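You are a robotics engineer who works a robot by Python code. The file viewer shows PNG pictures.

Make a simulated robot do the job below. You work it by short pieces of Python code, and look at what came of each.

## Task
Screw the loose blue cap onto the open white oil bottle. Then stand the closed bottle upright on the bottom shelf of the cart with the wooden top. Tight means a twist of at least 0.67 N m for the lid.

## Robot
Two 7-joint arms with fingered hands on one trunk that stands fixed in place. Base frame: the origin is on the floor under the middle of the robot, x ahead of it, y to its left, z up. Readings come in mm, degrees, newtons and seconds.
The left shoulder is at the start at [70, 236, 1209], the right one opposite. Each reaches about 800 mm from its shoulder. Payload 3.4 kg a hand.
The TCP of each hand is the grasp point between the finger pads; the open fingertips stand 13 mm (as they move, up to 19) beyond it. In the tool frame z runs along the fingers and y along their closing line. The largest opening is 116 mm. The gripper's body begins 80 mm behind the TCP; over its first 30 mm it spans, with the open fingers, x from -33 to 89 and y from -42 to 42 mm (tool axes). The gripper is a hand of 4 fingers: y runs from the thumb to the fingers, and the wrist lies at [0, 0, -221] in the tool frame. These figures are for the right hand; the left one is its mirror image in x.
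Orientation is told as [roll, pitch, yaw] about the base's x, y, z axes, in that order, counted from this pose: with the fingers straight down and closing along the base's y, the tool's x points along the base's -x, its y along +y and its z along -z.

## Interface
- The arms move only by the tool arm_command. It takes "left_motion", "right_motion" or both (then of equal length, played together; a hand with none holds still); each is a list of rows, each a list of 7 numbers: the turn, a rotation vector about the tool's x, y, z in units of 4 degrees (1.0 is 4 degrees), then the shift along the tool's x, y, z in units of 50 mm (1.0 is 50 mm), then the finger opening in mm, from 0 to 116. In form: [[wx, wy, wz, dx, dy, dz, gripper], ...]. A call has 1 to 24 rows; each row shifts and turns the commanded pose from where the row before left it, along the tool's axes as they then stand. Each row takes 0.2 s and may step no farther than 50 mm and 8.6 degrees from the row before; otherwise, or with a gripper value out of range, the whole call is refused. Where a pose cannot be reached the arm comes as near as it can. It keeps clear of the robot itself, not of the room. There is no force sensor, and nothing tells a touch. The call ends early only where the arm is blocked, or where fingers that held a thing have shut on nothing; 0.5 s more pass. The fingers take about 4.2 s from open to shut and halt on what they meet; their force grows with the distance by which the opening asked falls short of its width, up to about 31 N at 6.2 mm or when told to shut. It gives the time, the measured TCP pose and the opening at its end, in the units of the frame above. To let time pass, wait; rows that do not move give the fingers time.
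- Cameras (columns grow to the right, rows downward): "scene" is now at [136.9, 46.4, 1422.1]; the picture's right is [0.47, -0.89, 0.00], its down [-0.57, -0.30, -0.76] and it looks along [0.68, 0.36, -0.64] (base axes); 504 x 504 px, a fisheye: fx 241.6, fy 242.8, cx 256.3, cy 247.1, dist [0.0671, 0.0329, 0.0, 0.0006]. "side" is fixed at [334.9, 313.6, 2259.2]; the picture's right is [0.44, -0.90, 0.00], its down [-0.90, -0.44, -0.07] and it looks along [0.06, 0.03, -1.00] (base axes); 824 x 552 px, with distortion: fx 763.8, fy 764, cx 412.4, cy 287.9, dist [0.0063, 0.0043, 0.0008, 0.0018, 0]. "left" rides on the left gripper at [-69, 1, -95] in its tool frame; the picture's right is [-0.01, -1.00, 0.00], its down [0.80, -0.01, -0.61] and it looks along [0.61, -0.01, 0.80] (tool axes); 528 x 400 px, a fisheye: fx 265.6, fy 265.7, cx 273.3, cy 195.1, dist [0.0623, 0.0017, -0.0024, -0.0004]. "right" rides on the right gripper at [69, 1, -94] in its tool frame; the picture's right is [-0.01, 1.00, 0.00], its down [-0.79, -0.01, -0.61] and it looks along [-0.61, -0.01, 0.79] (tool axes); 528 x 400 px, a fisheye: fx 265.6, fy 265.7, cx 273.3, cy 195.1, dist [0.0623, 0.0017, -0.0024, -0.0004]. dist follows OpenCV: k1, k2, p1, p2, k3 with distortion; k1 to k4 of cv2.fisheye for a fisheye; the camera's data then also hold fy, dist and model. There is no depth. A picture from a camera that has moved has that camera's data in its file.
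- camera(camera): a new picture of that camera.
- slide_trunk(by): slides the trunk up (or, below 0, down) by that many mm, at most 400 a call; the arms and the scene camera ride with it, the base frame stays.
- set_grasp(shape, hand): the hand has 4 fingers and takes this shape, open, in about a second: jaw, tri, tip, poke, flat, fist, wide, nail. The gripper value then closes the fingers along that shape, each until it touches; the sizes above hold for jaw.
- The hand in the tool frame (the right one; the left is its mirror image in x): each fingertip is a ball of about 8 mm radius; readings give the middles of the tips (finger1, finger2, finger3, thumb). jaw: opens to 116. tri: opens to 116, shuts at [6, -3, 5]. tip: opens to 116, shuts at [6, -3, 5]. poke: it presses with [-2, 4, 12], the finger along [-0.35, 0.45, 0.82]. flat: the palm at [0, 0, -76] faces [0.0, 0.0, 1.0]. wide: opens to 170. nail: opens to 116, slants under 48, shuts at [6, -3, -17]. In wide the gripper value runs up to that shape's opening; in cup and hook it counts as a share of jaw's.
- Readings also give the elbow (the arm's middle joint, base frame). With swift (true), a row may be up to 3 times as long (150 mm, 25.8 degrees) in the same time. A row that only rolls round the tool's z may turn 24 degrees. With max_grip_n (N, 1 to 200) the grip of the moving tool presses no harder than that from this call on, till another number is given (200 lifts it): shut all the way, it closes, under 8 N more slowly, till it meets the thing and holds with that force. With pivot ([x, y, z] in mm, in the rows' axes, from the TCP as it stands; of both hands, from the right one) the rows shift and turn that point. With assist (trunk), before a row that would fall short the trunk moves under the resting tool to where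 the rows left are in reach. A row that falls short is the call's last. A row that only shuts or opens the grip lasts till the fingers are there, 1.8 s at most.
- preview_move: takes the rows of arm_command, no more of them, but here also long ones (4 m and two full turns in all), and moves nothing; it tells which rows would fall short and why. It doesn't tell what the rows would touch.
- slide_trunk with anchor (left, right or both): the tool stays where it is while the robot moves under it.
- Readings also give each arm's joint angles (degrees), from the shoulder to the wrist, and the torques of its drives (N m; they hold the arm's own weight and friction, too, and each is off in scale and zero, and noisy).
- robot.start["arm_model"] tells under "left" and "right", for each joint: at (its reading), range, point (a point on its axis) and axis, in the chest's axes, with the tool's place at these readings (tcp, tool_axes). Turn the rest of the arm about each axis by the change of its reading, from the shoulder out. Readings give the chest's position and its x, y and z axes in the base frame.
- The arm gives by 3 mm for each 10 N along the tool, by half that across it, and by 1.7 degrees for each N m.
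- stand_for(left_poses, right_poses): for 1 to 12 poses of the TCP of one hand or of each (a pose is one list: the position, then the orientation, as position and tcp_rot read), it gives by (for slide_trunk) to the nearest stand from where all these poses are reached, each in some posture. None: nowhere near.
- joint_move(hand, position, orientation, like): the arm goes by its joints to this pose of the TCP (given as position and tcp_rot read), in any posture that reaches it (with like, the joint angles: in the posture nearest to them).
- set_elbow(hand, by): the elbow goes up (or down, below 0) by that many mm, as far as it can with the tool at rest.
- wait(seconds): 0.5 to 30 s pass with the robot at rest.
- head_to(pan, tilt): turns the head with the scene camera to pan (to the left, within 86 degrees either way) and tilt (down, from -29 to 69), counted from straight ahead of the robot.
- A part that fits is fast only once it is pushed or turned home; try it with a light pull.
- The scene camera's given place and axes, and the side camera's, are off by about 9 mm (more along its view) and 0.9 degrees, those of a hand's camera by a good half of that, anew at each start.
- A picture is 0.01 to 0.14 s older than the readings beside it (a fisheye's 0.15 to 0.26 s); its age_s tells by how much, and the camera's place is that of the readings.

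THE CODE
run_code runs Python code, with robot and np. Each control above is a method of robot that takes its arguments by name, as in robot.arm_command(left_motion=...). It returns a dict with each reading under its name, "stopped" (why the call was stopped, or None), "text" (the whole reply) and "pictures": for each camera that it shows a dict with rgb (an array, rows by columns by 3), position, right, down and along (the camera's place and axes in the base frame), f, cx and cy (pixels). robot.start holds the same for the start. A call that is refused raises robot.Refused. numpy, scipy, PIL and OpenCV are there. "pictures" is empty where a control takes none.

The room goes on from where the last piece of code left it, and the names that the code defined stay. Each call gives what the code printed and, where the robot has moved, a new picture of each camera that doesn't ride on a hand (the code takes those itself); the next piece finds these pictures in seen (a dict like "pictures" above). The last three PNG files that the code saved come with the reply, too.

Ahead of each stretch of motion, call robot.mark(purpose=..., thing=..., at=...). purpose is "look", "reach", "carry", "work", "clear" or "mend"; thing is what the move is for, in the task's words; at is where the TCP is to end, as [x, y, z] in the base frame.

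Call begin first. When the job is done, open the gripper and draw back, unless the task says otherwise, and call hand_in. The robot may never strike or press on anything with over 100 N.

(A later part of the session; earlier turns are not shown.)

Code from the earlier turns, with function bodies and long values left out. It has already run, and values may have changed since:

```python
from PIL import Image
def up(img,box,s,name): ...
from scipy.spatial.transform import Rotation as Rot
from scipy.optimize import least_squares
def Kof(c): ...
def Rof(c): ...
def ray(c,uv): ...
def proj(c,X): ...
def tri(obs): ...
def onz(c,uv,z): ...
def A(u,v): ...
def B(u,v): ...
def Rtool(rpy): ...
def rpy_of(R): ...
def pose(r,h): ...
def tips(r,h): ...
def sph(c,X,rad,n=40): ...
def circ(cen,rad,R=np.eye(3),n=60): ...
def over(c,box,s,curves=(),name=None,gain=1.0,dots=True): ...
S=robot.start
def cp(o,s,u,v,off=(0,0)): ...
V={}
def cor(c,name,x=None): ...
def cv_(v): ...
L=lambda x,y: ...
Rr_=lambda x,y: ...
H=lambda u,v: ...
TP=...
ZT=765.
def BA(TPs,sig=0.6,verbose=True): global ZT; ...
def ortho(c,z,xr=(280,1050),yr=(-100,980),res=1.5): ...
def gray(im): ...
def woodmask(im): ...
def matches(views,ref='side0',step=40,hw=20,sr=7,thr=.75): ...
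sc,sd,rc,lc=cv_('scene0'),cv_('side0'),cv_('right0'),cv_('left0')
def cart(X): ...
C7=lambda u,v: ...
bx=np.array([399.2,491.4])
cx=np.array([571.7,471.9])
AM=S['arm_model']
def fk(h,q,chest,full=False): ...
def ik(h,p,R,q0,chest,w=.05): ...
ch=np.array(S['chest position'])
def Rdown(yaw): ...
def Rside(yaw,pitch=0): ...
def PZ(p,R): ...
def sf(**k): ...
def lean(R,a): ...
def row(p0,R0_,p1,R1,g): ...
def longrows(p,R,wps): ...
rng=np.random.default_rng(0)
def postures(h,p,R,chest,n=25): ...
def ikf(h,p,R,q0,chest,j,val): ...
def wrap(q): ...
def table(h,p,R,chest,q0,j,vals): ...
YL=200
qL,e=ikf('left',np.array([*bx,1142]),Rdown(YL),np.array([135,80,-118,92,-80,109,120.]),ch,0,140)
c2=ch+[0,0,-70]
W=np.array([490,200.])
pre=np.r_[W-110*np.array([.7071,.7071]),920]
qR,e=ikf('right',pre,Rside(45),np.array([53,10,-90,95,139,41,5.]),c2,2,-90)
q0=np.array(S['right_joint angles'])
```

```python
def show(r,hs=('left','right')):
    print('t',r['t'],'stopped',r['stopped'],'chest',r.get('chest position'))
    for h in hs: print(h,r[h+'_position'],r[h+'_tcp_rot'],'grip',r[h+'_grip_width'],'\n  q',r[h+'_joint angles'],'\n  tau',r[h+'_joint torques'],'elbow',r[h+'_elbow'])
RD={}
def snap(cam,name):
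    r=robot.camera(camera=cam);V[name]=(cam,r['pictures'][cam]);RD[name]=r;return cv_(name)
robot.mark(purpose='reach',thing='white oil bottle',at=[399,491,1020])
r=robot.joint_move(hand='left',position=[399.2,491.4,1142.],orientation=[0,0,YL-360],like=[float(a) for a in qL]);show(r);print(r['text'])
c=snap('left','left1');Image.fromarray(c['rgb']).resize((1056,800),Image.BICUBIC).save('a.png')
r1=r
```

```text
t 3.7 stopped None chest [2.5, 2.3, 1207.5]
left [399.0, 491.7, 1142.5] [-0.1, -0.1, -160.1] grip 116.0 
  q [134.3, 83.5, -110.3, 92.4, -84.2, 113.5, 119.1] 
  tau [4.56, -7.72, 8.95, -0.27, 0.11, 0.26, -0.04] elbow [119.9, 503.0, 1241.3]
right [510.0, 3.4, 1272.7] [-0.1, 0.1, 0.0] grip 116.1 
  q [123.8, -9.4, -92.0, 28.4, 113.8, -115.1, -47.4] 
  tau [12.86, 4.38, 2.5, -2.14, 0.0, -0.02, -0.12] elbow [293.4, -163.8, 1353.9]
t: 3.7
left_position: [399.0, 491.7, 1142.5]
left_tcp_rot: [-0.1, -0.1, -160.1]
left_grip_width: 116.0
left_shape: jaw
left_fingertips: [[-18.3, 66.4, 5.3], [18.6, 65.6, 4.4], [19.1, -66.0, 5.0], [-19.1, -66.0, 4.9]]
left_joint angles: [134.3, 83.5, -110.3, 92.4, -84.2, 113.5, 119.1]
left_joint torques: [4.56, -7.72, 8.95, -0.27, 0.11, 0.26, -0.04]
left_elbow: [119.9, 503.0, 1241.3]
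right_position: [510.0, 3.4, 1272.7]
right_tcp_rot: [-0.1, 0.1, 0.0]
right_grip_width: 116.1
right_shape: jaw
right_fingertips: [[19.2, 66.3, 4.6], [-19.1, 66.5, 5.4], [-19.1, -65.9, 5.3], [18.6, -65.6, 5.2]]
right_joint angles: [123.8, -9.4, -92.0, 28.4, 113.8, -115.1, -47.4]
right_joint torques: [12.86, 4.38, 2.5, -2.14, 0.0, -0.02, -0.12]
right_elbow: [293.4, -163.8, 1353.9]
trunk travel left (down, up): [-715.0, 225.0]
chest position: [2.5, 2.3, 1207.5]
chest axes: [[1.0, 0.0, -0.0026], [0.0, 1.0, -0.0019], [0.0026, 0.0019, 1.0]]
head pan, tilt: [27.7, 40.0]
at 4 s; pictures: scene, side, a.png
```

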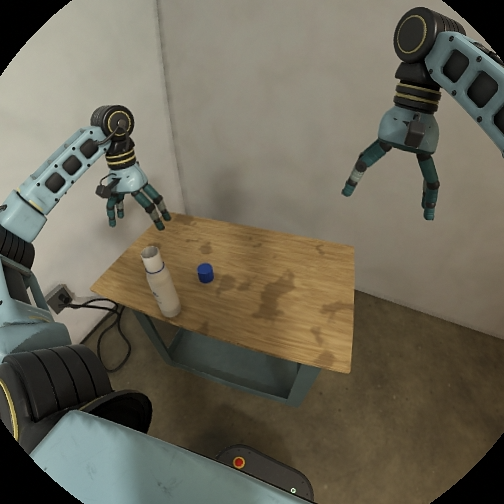

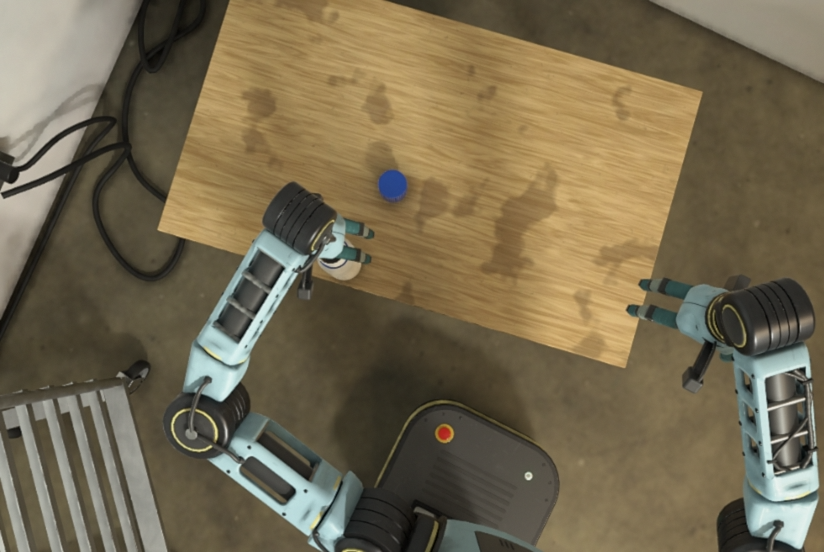

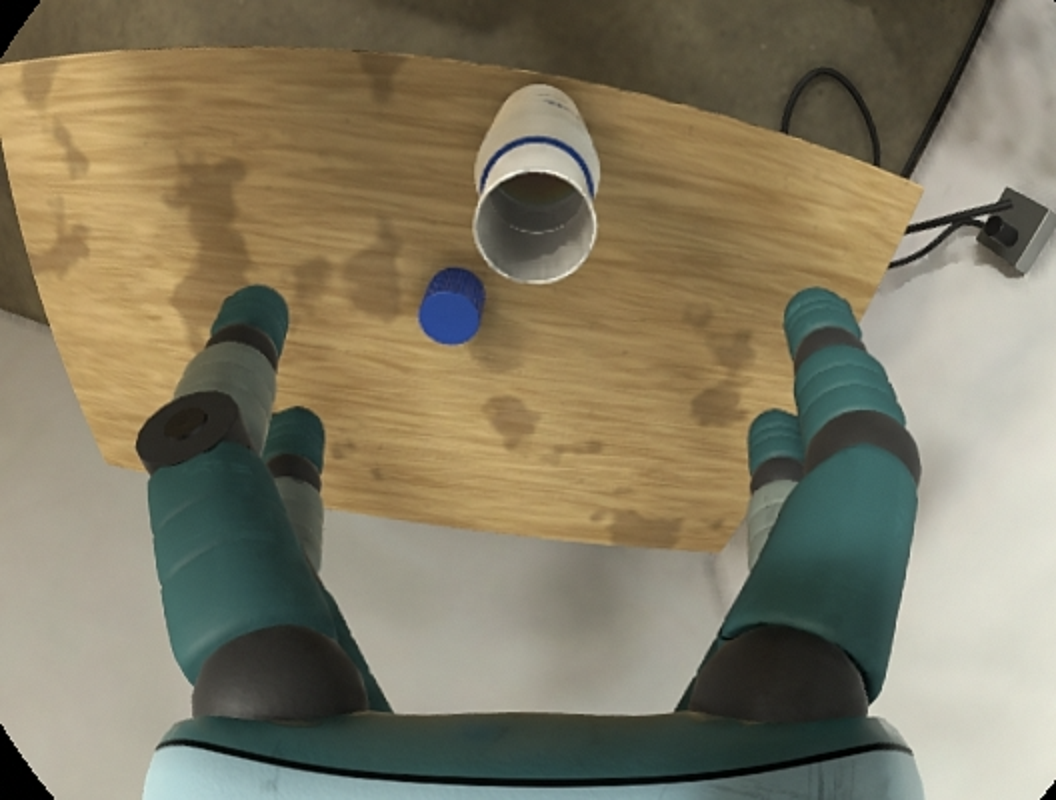

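```python
TP[0].append(('left1',H(924,187)))
M=matches(['scene0','right0','left1']);print(len(M),sum(len(t) for t in M))
s=BA(TP+M,sig=.4)
sc,sd,rc,l1=cv_('scene0'),cv_('side0'),cv_('right0'),cv_('left1')
print('cap top',tri([(sc,A(500,316)),(sd,B(616,203)),(rc,H(942,191)),(l1,H(450,317))]))
print('mouth',tri([(sc,A(281,248)),(sd,B(240,596)),(l1,H(535,228))]))
cur=[circ([*bx,1039.5],24.3),circ([*bx,988],27),circ([*bx,940],34),circ([*bx,825],34),circ([*cx,836],27,n=30),circ([*cx,ZT],27,n=30)]
over(l1,(195,30,315,180),7,cur,'a.png');
```

```text
96 299
{'scene': array([ -2.8 ,  -2.77, -14.35,  -0.06,   0.72,   0.1 ]), 'side': array([ 5.27, -3.91, -2.38, -0.85, -0.15, -0.33]), 'left': array([ 2.88, -3.65, -5.01, -0.3 ,  0.27,  0.18]), 'right': array([ 9.13,  1.62,  0.4 , -0.44,  0.08,  0.03])} ZT 791.0717465965128 +- 1.0692943095084624 rms 0.41256206181551625
known res [-0.47  0.48  0.21  0.29 -0.49  0.49 -0.29  0.46 -0.84 -0.74 -1.21 -0.43 -0.07 -0.13 -0.59  0.16  1.36 -0.43  1.15  0.14  0.11 -0.64 -0.23  0.69 -0.92 -0.48
 -0.86  0.55 -0.06 -0.38 -0.1   0.47  0.45 -0.34  0.16  0.44]
[ 296.23  843.46  457.54  -80.81 1007.04   14.79]
cap top (array([570.78, 470.7 , 834.94]), [1.1, 0.3, 1.8, 0.7])
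mouth (array([ 398.69,  490.44, 1039.66]), [1.3, 0.7, 0.7])
at 4 s; pictures: a.png
```

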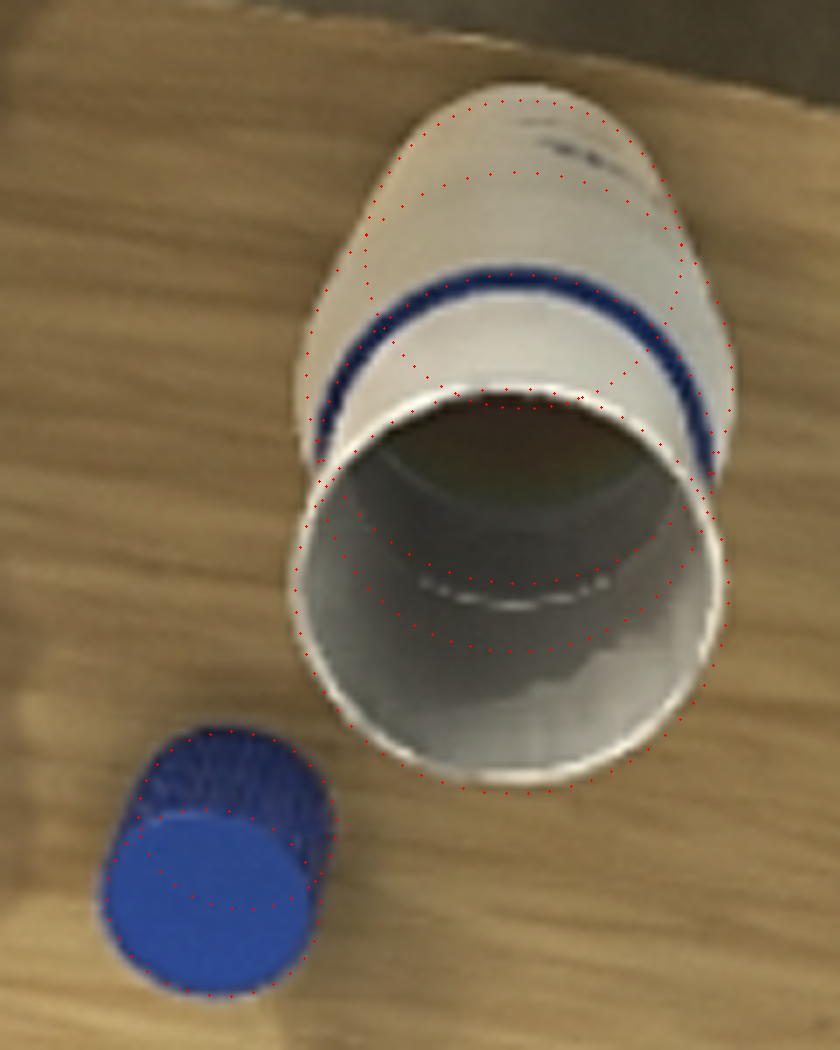

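```python
V['scene1']=('scene',seen['scene']);V['side1']=('side',seen['side'])
r=robot.slide_trunk(by=-70);show(r)
robot.mark(purpose='reach',thing='white oil bottle',at=[412,122,915])
Rpre=Rside(45,3)
r=robot.joint_move(hand='right',position=[412.,122.,915.],orientation=[float(a) for a in rpy_of(Rpre)],like=[float(a) for a in qR]);show(r)
r2=r
c=snap('left','left2');Image.fromarray(c['rgb']).resize((1056,800),Image.BICUBIC).save('a.png')
c=snap('right','right2');Image.fromarray(c['rgb']).resize((1056,800),Image.BICUBIC).save('b.png')
```

```text
t 5.2 stopped None chest [2.9, 2.2, 1138.9]
left [399.9, 491.3, 1072.8] [0.0, -0.1, -160.1] grip 116.0 
  q [133.8, 83.5, -109.8, 92.4, -84.2, 113.5, 119.1] 
  tau [3.9, -8.9, 8.46, -0.3, 0.11, 0.03, -0.01] elbow [116.0, 503.5, 1170.1]
right [510.2, 3.2, 1202.3] [-0.1, 0.1, 0.0] grip 116.1 
  q [123.6, -9.4, -91.4, 28.4, 113.3, -115.3, -47.3] 
  tau [12.31, 4.28, 2.2, -2.32, -0.06, 0.08, -0.17] elbow [290.6, -164.4, 1285.0]
t 9.1 stopped None chest [1.8, 2.3, 1137.6]
left [400.1, 491.1, 1072.3] [0.0, -0.1, -160.1] grip 116.0 
  q [133.7, 83.4, -109.8, 92.1, -84.2, 113.5, 118.9] 
  tau [4.26, -8.02, 8.7, -0.61, 0.06, 0.1, -0.08] elbow [119.3, 506.5, 1171.0]
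right [412.4, 121.0, 915.1] [4.9, 86.9, -130.1] grip 116.2 
  q [39.7, 28.1, -88.8, 118.9, 135.8, 44.8, -5.1] 
  tau [7.47, -0.61, 4.18, 3.54, -0.69, -0.02, -0.08] elbow [233.0, -338.4, 940.3]
at 9 s; pictures: scene, side, a.png, b.png
```

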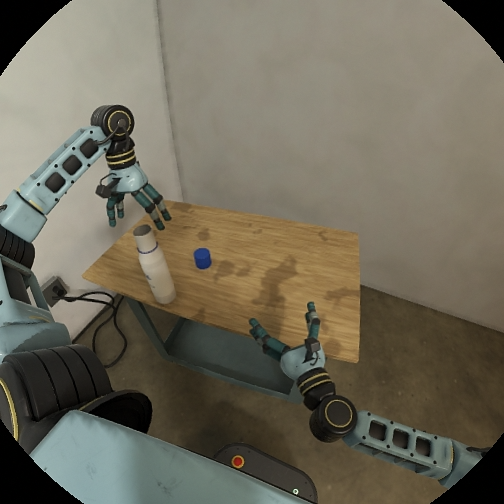

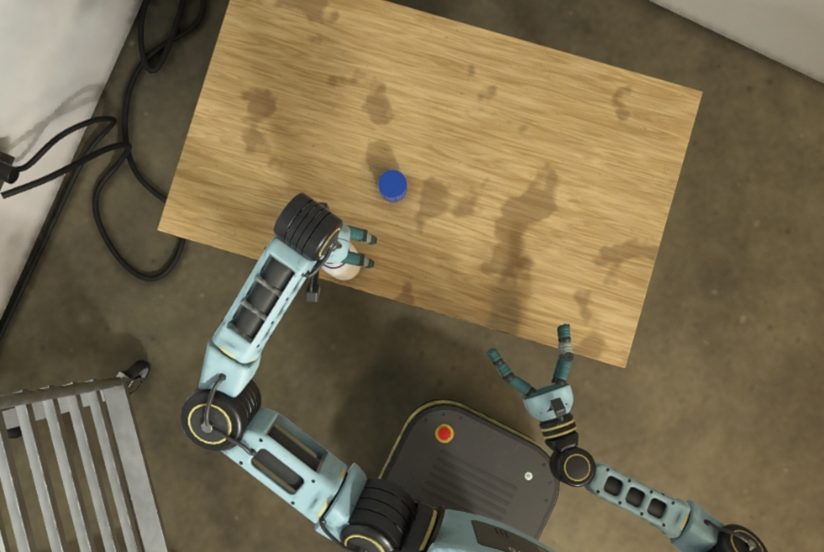

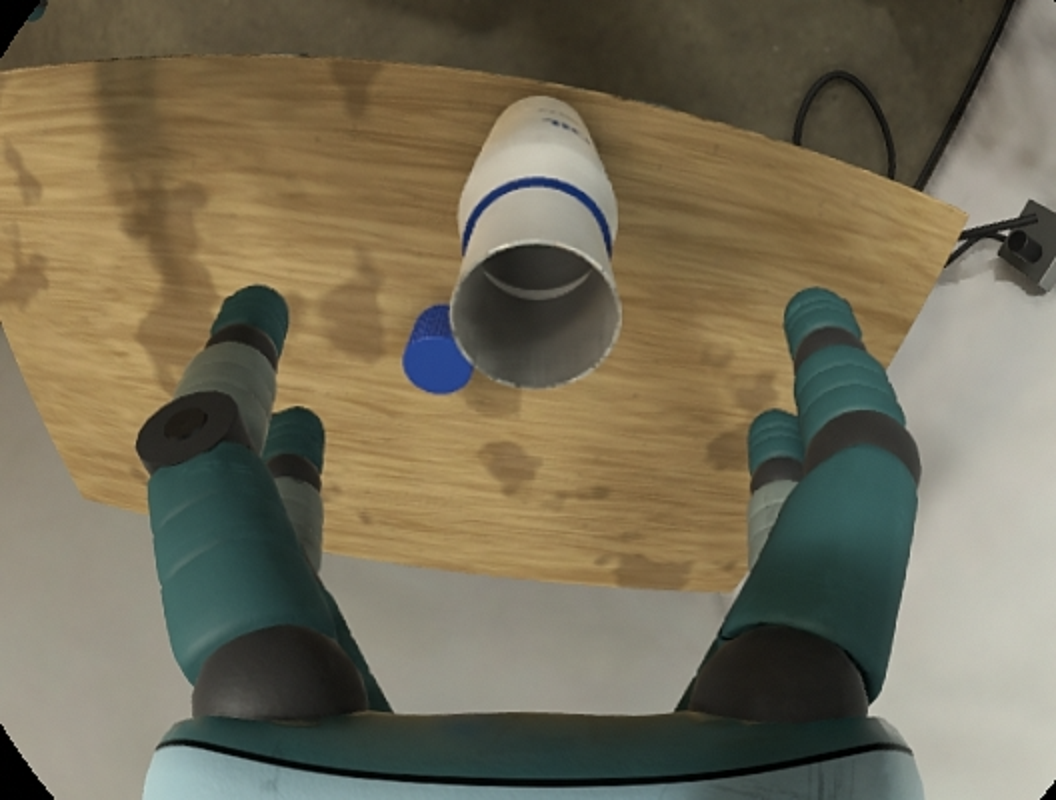

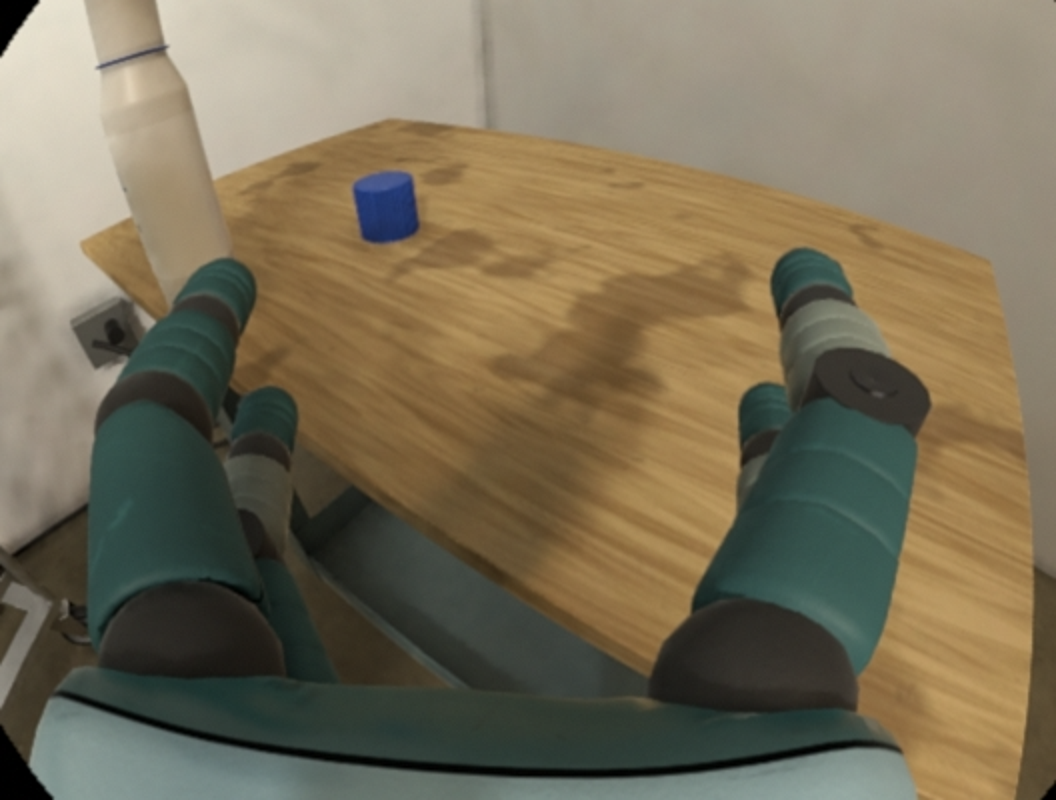

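```python
V['scene2']=('scene',seen['scene']);V['side2']=('side',seen['side'])
TP[0]+= [('left2',H(968,213)),('right2',H(80,241))];TP[2].append(('right2',H(991,259)))
M=matches(['scene0','right0','left1','left2','right2','scene2']);print(len(M),sum(len(t) for t in M))
s=BA(TP+M,sig=.4)
FL=np.r_[s.x[25:27],ZT];FR=np.r_[s.x[27:29],ZT];mid=(FL+FR)/2;ev=(FL-FR)/np.linalg.norm(FL-FR);eu=np.cross(ev,[0,0,1])
sc,sd,l1,l2,rc2=cv_('scene0'),cv_('side0'),cv_('left1'),cv_('left2'),cv_('right2')
for z in (100,150,200,250,300):
    print(z,cart(onz(sc,C7(368,462),z)),cart(onz(sc,C7(1172,728),z)),'|',cart(onz(rc2,H(313,560),z)),cart(onz(rc2,H(468,688),z)))
from scipy.ndimage import map_coordinates
def ridge_pts(c,cen,rad,R=np.eye(3),span=4,n=72,chan=None,mode='bright',angs=None):
    X=circ(cen,rad,R,n+1)[:-1];X2=circ(cen,rad+1,R,n+1)[:-1]
    q=proj(c,X);tn=np.roll(q,-1,0)-np.roll(q,1,0);nn=np.c_[tn[:,1],-tn[:,0]];nn/=np.linalg.norm(nn,axis=1)[:,None]
    nn*=np.sign(((proj(c,X2)-q)*nn).sum(1))[:,None]
    g=c['rgb'][...,2].astype(float) if chan is None else chan
    t=np.linspace(-span,span,int(20*span)+1);out=[]
    for i,(a,b) in enumerate(zip(q,nn)):
        pr_=map_coordinates(g,[a[1]+t*b[1],a[0]+t*b[0]],order=3,mode='nearest')
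        if mode=='fall': pr_=-np.gradient(pr_)*40
        k=pr_.argmax()
        if 5<k<len(t)-6 and pr_[k]-max(pr_[max(0,k-20)],pr_[min(len(t)-1,k+20)])>15: out.append(a+t[k]*b)
    return np.array(out)
def fit_circ(obs,x0,fix={}):
    def full(x):
        x=x.copy()
        for k,v in fix.items(): x[k]=v
        return x
    rays=[(ray(c,u)) for c,pts in obs for u in pts];O_=np.array([a for a,b in rays]);D_=np.array([b for a,b in rays])
    def f(x):
        x=full(x);X=O_+D_*((x[2]-O_[:,2])/D_[:,2])[:,None];return np.linalg.norm(X[:,:2]-x[:2],axis=1)-x[3]
    s=least_squares(f,np.array(x0,float),loss='soft_l1',f_scale=.3);return full(s.x),np.median(abs(s.fun)),len(s.fun)
m0=[398.7,490.4,1039.7]
p1=ridge_pts(l1,m0,23.8);p2=ridge_pts(l2,m0,23.8,span=5)
x,e,n=fit_circ([(l1,p1),(l2,p2)],m0+[24]);print(x,e,n)
print(fit_circ([(l2,p2)],m0+[24],{2:1039.7}),fit_circ([(l1,p1)],m0+[24],{2:1039.7}))
bx=x[:2];cx=np.array([570.8,470.7])
cur=[circ([*bx,988],27),circ([*bx,940],35),circ([*bx,825],35),circ([*cx,836],27,n=30),circ([*cx,ZT],27,n=30)]
over(rc2,(30,0,230,170),6,cur,'a.png');over(rc2,(120,210,340,360),6,[],'b.png',gain=2);
```

```text
98 452
{'scene': array([ -1.97,  -2.52, -14.04,   0.09,   0.64,   0.04]), 'side': array([ 4.52, -2.01, -1.84, -0.75, -0.11, -0.43]), 'left': array([ 2.67, -3.01, -6.54, -0.39,  0.32,  0.09]), 'right': array([ 9.32,  2.12, -0.31, -0.54,  0.19, -0.02])} ZT 793.9013039356577 +- 0.5036178118532856 rms 0.5101334601599399
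known res [-0.52  0.74  0.19  0.6  -0.79  0.8  -0.53  0.82 -0.88 -0.17 -1.09  0.2  -0.12 -0.32 -0.7  -0.02  1.61 -0.22  1.36  0.33  1.35 -1.69  0.61 -0.61 -1.81 -1.22
 -1.54 -0.54 -0.03 -1.29 -0.24 -0.56 -0.61 -1.1  -0.76 -0.47]
[ 295.55  842.11  458.4   -79.65 1007.3    16.44]
100 [ 88.28 335.46 100.  ] [  89.89 -345.49  100.  ] | [ 71.57 354.28 100.  ] [ 71.44 -54.28 100.  ]
150 [ 73.57 312.04 150.  ] [  75.11 -343.37  150.  ] | [ 63.   316.24 150.  ] [ 62.87 -69.35 150.  ]
200 [ 58.86 288.63 200.  ] [  60.34 -341.24  200.  ] | [ 54.43 278.19 200.  ] [ 54.31 -84.42 200.  ]
250 [ 44.15 265.21 250.  ] [  45.57 -339.12  250.  ] | [ 45.86 240.14 250.  ] [ 45.75 -99.5  250.  ]
300 [ 29.44 241.79 300.  ] [  30.8  -336.99  300.  ] | [ 37.29 202.09 300.  ] [  37.18 -114.57  300.  ]
[ 397.4   490.19 1042.74   23.36] 0.1421677281886815 121
(array([ 398.96,  490.92, 1039.7 ,   23.96]), np.float64(0.12997487634928184), 54) (array([ 398.55,  490.41, 1039.7 ,   23.67]), np.float64(0.09640636650764023), 67)
at 9 s; pictures: a.png, b.png
```

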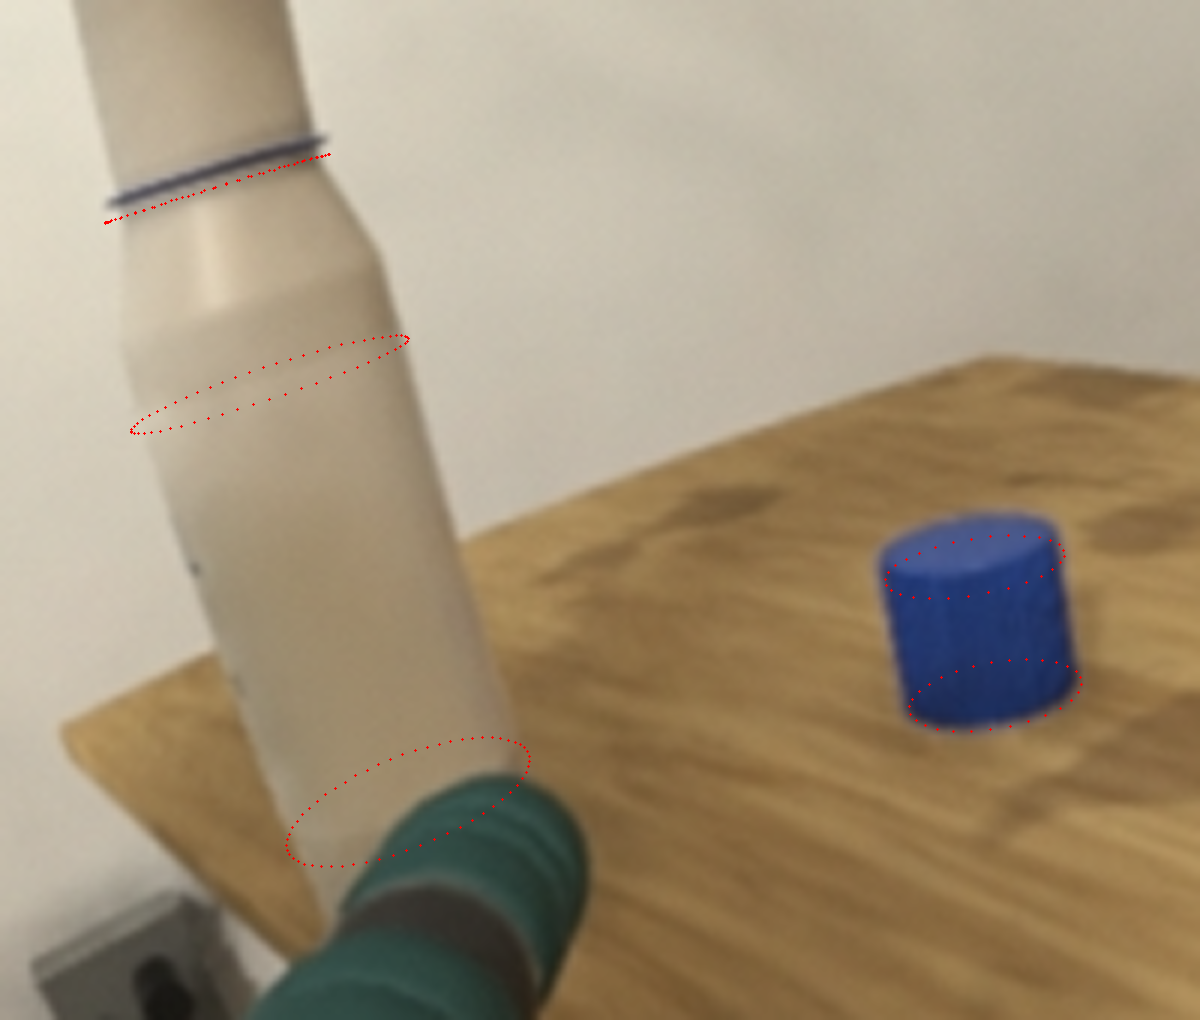

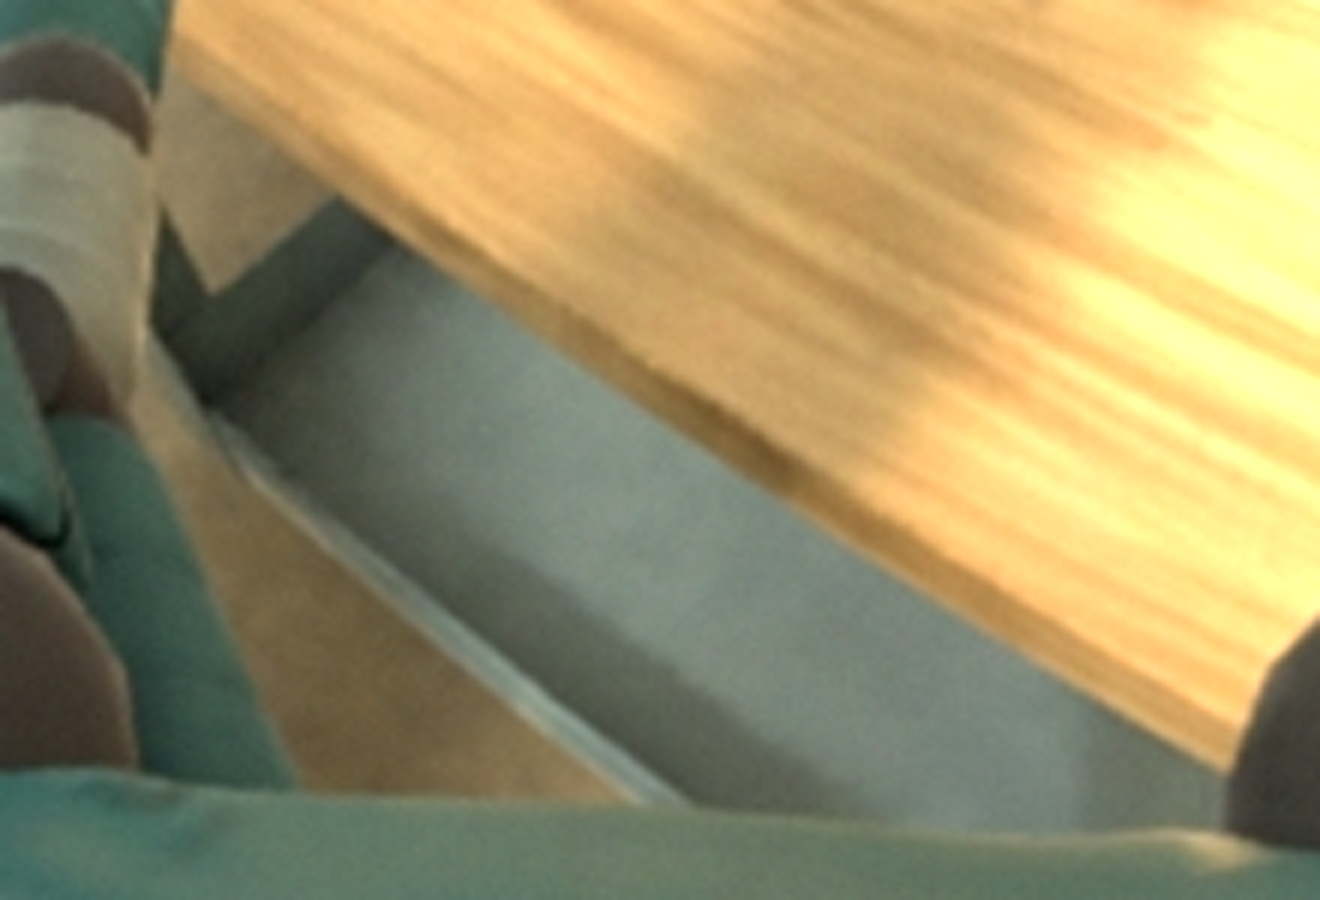

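```python
from scipy.interpolate import BSpline
def ease(n,kind='both'):
    t=np.arange(1,n+1)/n
    return {'both':(1-np.cos(np.pi*t))/2,'in':1-np.cos(np.pi*t/2),'out':np.sin(np.pi*t/2),'lin':t}[kind]
def curve(ctrl):
    ctrl=np.array(ctrl,float);k=min(2,len(ctrl)-1);m=len(ctrl)
    kn=np.r_[np.zeros(k),np.linspace(0,1,m-k+1),np.ones(k)];X=BSpline(kn,ctrl,k)(np.linspace(0,1,600))
    s=np.r_[0,np.cumsum(np.linalg.norm(np.diff(X,axis=0),axis=1)+1e-9)];return X,s/s[-1]
def path(ctrl,Ra,Rb,ga,gb,n,kind='both'):
    X,s=curve(ctrl);e=ease(n,kind);w=Rot.from_matrix(Ra.T@Rb).as_rotvec()
    return [(np.array([np.interp(u,s,X[:,j]) for j in range(3)]),Ra@Rot.from_rotvec(w*u).as_matrix(),ga+(gb-ga)*(i+1)/n) for i,u in enumerate(e)]
def chk(rows):
    a=np.array(rows);print('rows',len(a),'max step',round(50*np.linalg.norm(a[:,3:6],axis=1).max(),1),'max turn',round(4*np.linalg.norm(a[:,:3],axis=1).max(),1));return rows
p,R=pose(r2,'left')
tg=np.array([397.8,490.4,1023])
w=path([p,tg],R,Rdown(YL),116,72,8)+[(tg,Rdown(YL),0)]
robot.mark(purpose='reach',thing='white oil bottle',at=[398,490,1023])
r=robot.arm_command(left_motion=chk(longrows(p,R,w)));show(r,['left']);print(r['left_fingertips']);r3=r
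c=snap('left','left3');Image.fromarray(c['rgb']).resize((1056,800),Image.BICUBIC).save('a.png')
c=snap('scene','scene3');over(c,(90,170,230,320),7,[],'b.png');
```

```text
rows 9 max step 9.4 max turn 0.0
t 12.7 stopped None chest [2.0, 2.6, 1137.6]
left [397.8, 489.8, 1021.7] [-0.1, -0.1, -160.1] grip 29.0 
  q [129.0, 88.0, -111.3, 97.4, -86.4, 107.4, 119.6] 
  tau [4.5, -7.26, 9.85, -0.14, 0.07, 0.15, -0.09] elbow [102.0, 508.1, 1153.6]
[[-18.8, 17.6, 3.7], [18.6, 23.8, 3.6], [17.9, -25.3, 4.5], [-20.3, -17.9, 3.4]]
at 13 s; pictures: scene, side, a.png, b.png
```

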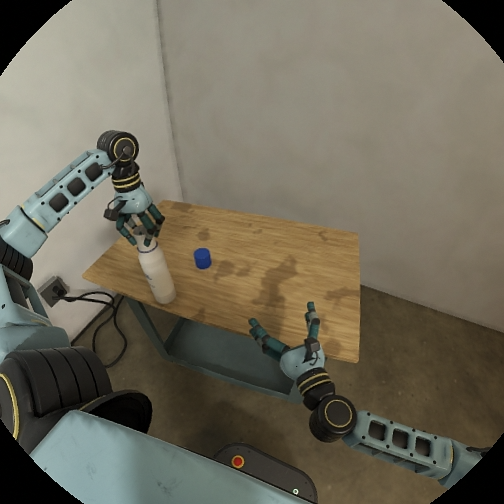

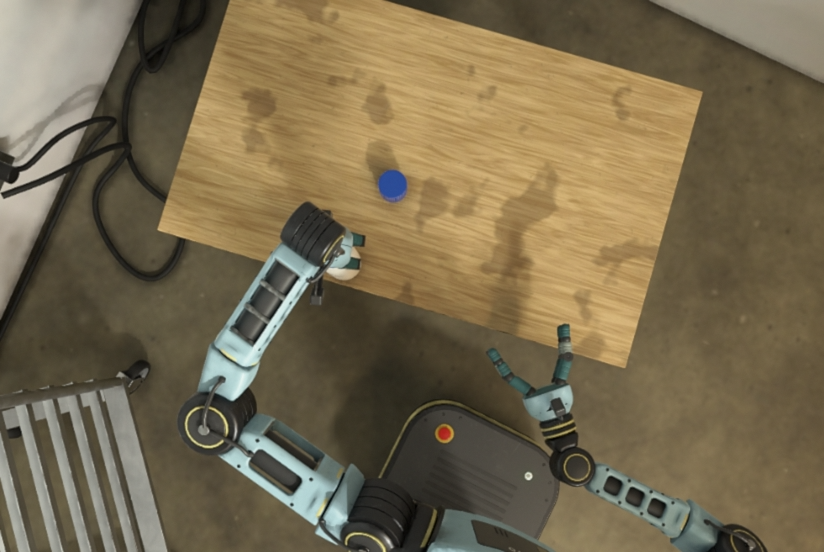

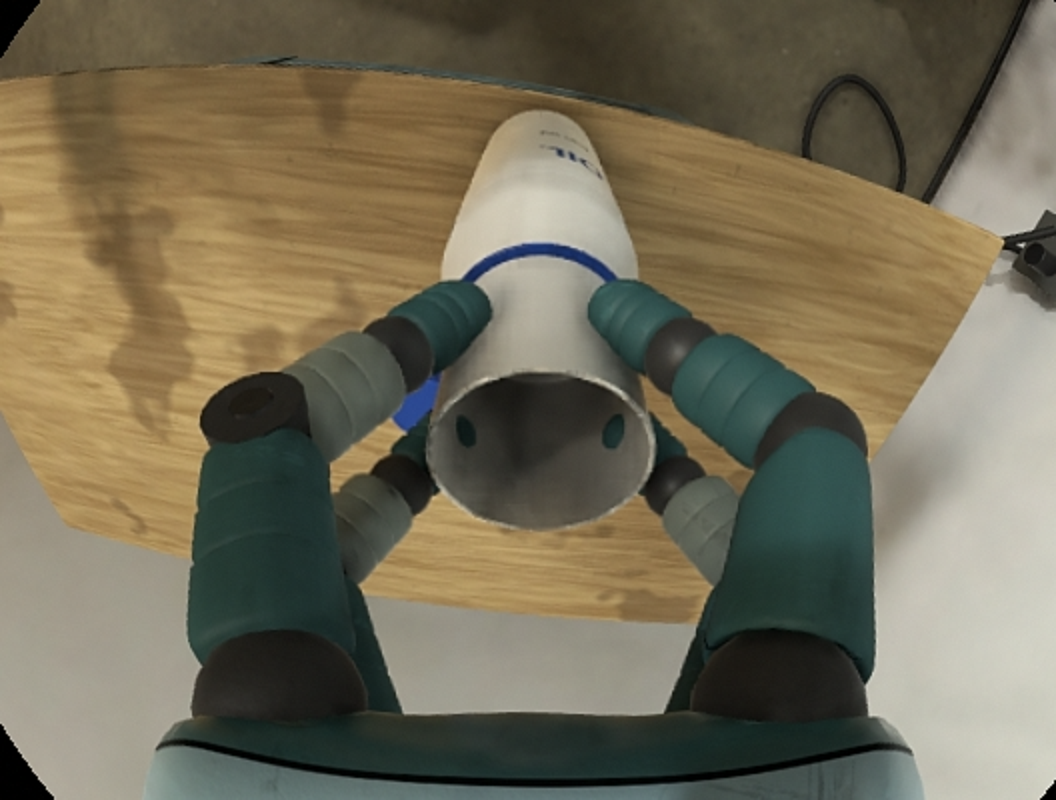

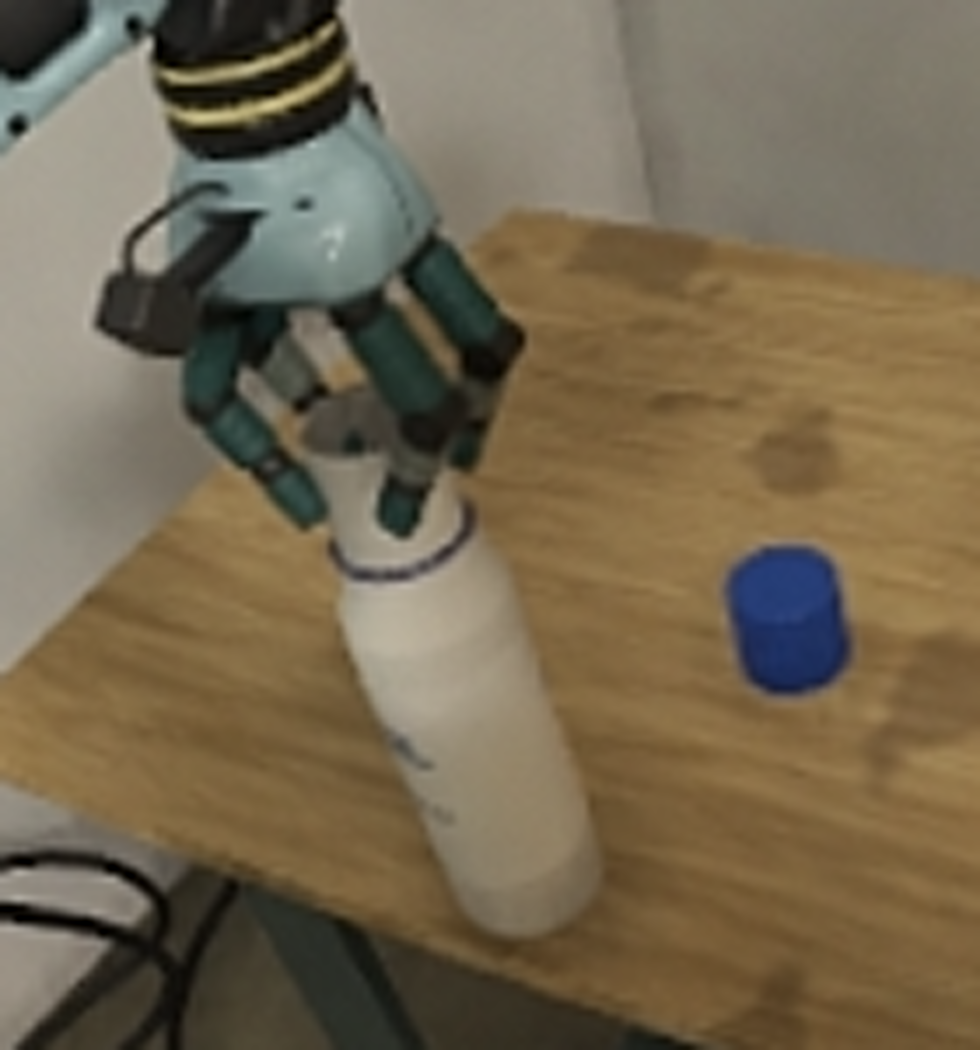

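```python
def toolcam(c,r,h):
    p,R=pose(r,h);d=dict(c);d['position']=R.T@(c['position']-p)
    for k in('right','down','along'): d[k]=R.T@c[k]
    return d
def onx(c,uv,x):
    o,d=ray(c,uv);return o+d*(x-o[0])/d[0]
l3=cv_('left3');tc=toolcam(l3,RD['left3'],'left');print(tc['position'])
print('open',[onx(tc,H(*u),-19)[1:] for u in ((778,708),(862,468),(829,362),(817,320))])
print('open+',[onx(tc,H(*u),-19)[1:] for u in ((279,708),(243,356),(254,318))])
print('shut',[onx(tc,H(*u),-19)[1:] for u in ((775,708),(812,445),(680,352),(618,310))])
print('shut+',[onx(tc,H(*u),-19)[1:] for u in ((279,708),(398,350),(461,311))])
p3=ridge_pts(l3,[398,490.2,1042.7],23.4,span=7)
for fx in ({3:23.36},{2:1042.7},{2:1039.7}): print(fit_circ([(l3,p3)],m0+[24],fx))
print(fit_circ([(l1,p1),(l2,p2),(l3,p3)],m0+[24]))
p,R=pose(r3,'left')
W=np.array([490,200.])
w=path([p,p+[0,0,35],[440,350,p[2]+35],[*W,p[2]+35],[*W,p[2]+7]],R,R,0,0,18)
rows=chk(longrows(p,R,w));print(robot.preview_move(left_motion=rows)['text'])
over(l3,(180,110,360,280),6,[sph(l3,X,8) for X in tips(r3,'left')]+[circ([398,490.2,1042.7],23.4)],'a.png');
```

```text
Traceback (most recent call last):
  File "code18", line 8, in <module>
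    l3=cv_('left3');tc=toolcam(l3,RD['left3'],'left');print(tc['position'])
                       ~~~~~~~^^^^^^^^^^^^^^^^^^^^^^^
  File "code18", line 3, in toolcam
    p,R=pose(r,h);d=dict(c);d['position']=R.T@(c['position']-p)
        ~~~~^^^^^
  File "code3", line 5, in pose
    def pose(r,h): return np.array(r[h+'_position'],float),Rtool(r[h+'_tcp_rot'])
                                   ~^^^^^^^^^^^^^^^
KeyError: 'left_position'
at 13 s; pictures: none, as the robot has not moved
```

```python
tc=toolcam(l3,r3,'left');print(tc['position'])
print('open',[onx(tc,H(*u),-19)[1:] for u in ((778,708),(862,468),(829,362),(817,320))])
print('open+',[onx(tc,H(*u),-19)[1:] for u in ((279,708),(243,356),(254,318))])
print('shut',[onx(tc,H(*u),-19)[1:] for u in ((775,708),(812,445),(680,352),(618,310))])
print('shut+',[onx(tc,H(*u),-19)[1:] for u in ((279,708),(398,350),(461,311))])
p3=ridge_pts(l3,[398,490.2,1042.7],23.4,span=7)
for fx in ({3:23.36},{2:1042.7},{2:1039.7}): print(fit_circ([(l3,p3)],m0+[24],fx))
print(fit_circ([(l1,p1),(l2,p2),(l3,p3)],m0+[24]))
p,R=pose(r3,'left')
W=np.array([490,200.])
w=path([p,p+[0,0,35],[440,350,p[2]+35],[*W,p[2]+35],[*W,p[2]+7]],R,R,0,0,18)
rows=chk(longrows(p,R,w));print(robot.preview_move(left_motion=rows)['text'])
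over(l3,(180,110,360,280),6,[sph(l3,X,8) for X in tips(r3,'left')]+[circ([398,490.2,1042.7],23.4)],'a.png');
```

```text
[-78.29  -1.43 -98.45]
open [array([-28.15, -80.16]), array([-55.57, -42.78]), array([-63.26, -11.19]), array([-68.53,   7.01])]
open+ [array([ 28.31, -80.77]), array([64.21, -9.93]), array([69.53,  6.77])]
shut [array([-27.79, -80.11]), array([-48.11, -36.8 ]), array([-29.8 ,  -8.54]), array([-18.79,   8.74])]
shut+ [array([ 28.31, -80.77]), array([28.47, -8.31]), array([17.32,  7.9 ])]
(array([ 397.95,  490.74, 1042.27,   23.36]), np.float64(0.1229029345037258), 46)
(array([ 397.55,  490.6 , 1042.7 ,   23.23]), np.float64(0.12045341487531047), 46)
(array([ 400.39,  491.61, 1039.7 ,   24.13]), np.float64(0.12410942812716463), 46)
(array([ 397.31,  490.23, 1042.91,   23.32]), np.float64(0.16314213523409293), 167)
rows 18 max step 28.9 max turn 0.0
every row is in reach
left fingertips at the last pose, as now bent (base frame): [[478.0, 179.0, 1026.0], [516.0, 186.0, 1026.0], [499.0, 231.0, 1026.0], [465.0, 211.0, 1027.0]]
at 13 s; pictures: scene, side, a.png
```

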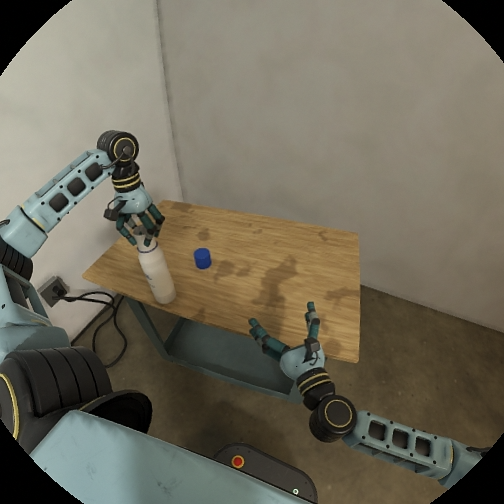

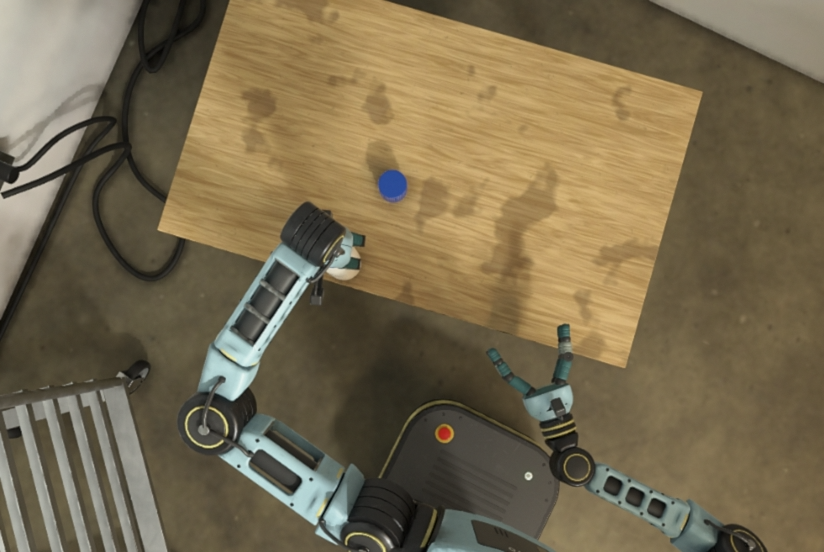

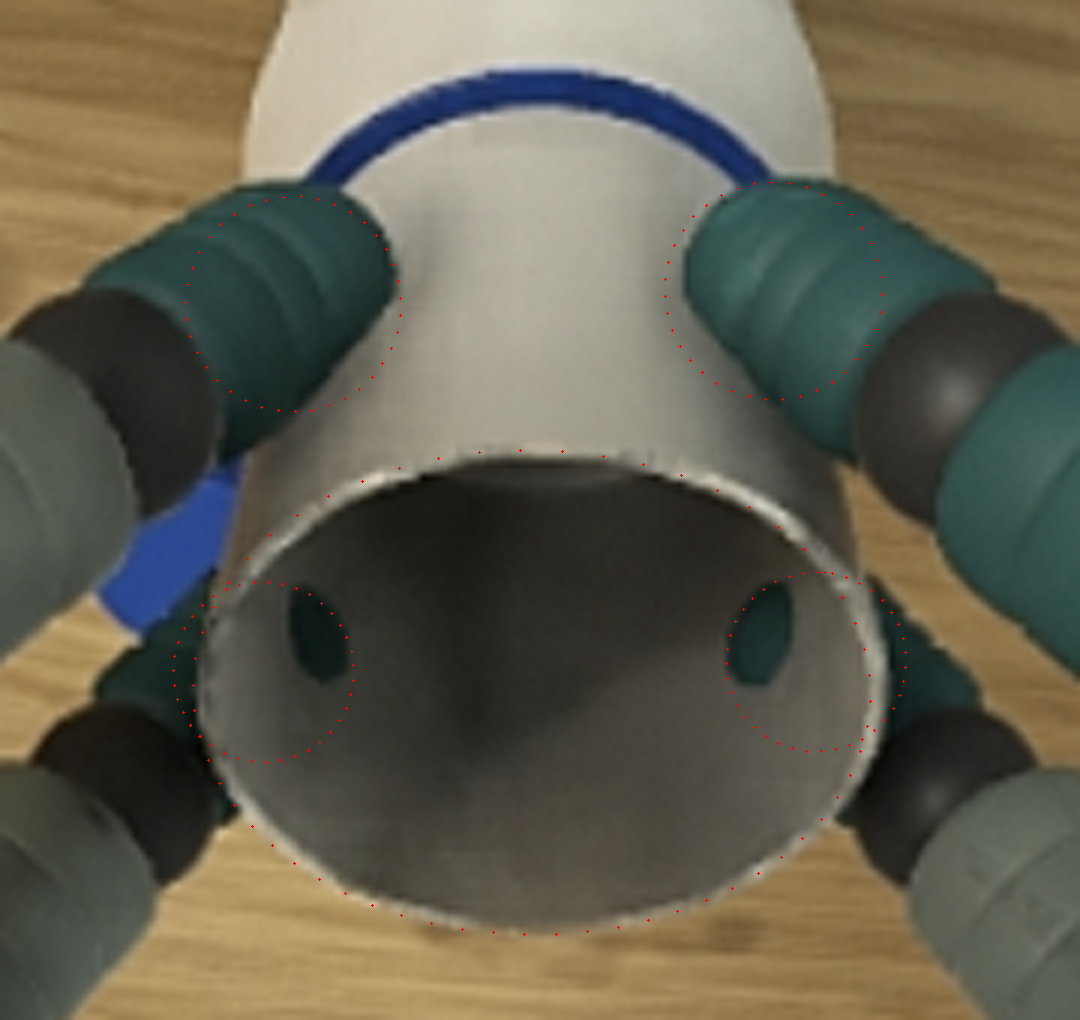

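```python
p,R=pose(r3,'left')
w=path([p,p+[0,0,35],[440,350,p[2]+35],[*W,p[2]+38],[*W,p[2]-0.5]],R,R,0,0,20)
robot.mark(purpose='carry',thing='white oil bottle',at=[490,200,1021])
r=robot.arm_command(left_motion=chk(longrows(p,R,w)));show(r);print(r['left_fingertips']);r4=r
c=snap('left','left4');Image.fromarray(c['rgb']).resize((1056,800),Image.BICUBIC).save('a.png')
pL=np.array(r['left_position'])
def bottle(xy,z0=793.5): return [circ([*xy,z0+249.3],23.9),circ([*xy,z0+199.5],27),circ([*xy,z0+168],34),circ([*xy,z0+100],34),circ([*xy,z0+35],34),circ([*xy,z0],29)]
c=snap('right','right4');over(c,(0,0,528,400),2,bottle(pL[:2]),'b.png')
c=snap('scene','scene4');over(c,(190,170,340,370),5,bottle(pL[:2]),'c.png');
```

```text
rows 20 max step 26.5 max turn 0.0
t 17.3 stopped None chest [2.9, 0.9, 1139.2]
left [490.5, 200.4, 1021.1] [0.0, -0.1, -160.1] grip 29.0 
  q [119.7, 43.7, -110.2, 95.3, -69.0, 89.3, 157.5] 
  tau [8.34, -1.28, 9.67, -3.43, 0.14, 0.24, -0.09] elbow [264.6, 404.7, 1238.6]
right [412.4, 121.0, 915.0] [4.7, 86.9, -130.3] grip 116.2 
  q [39.6, 28.0, -88.8, 118.7, 135.5, 44.8, -5.0] 
  tau [7.95, -0.52, 4.41, 3.53, -0.63, -0.14, -0.11] elbow [232.3, -340.4, 944.1]
[[-18.8, 17.6, 3.7], [18.6, 23.8, 3.6], [19.6, -24.2, 4.3], [-18.8, -18.2, 3.1]]
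at 17 s; pictures: scene, side, a.png, b.png, c.png
```

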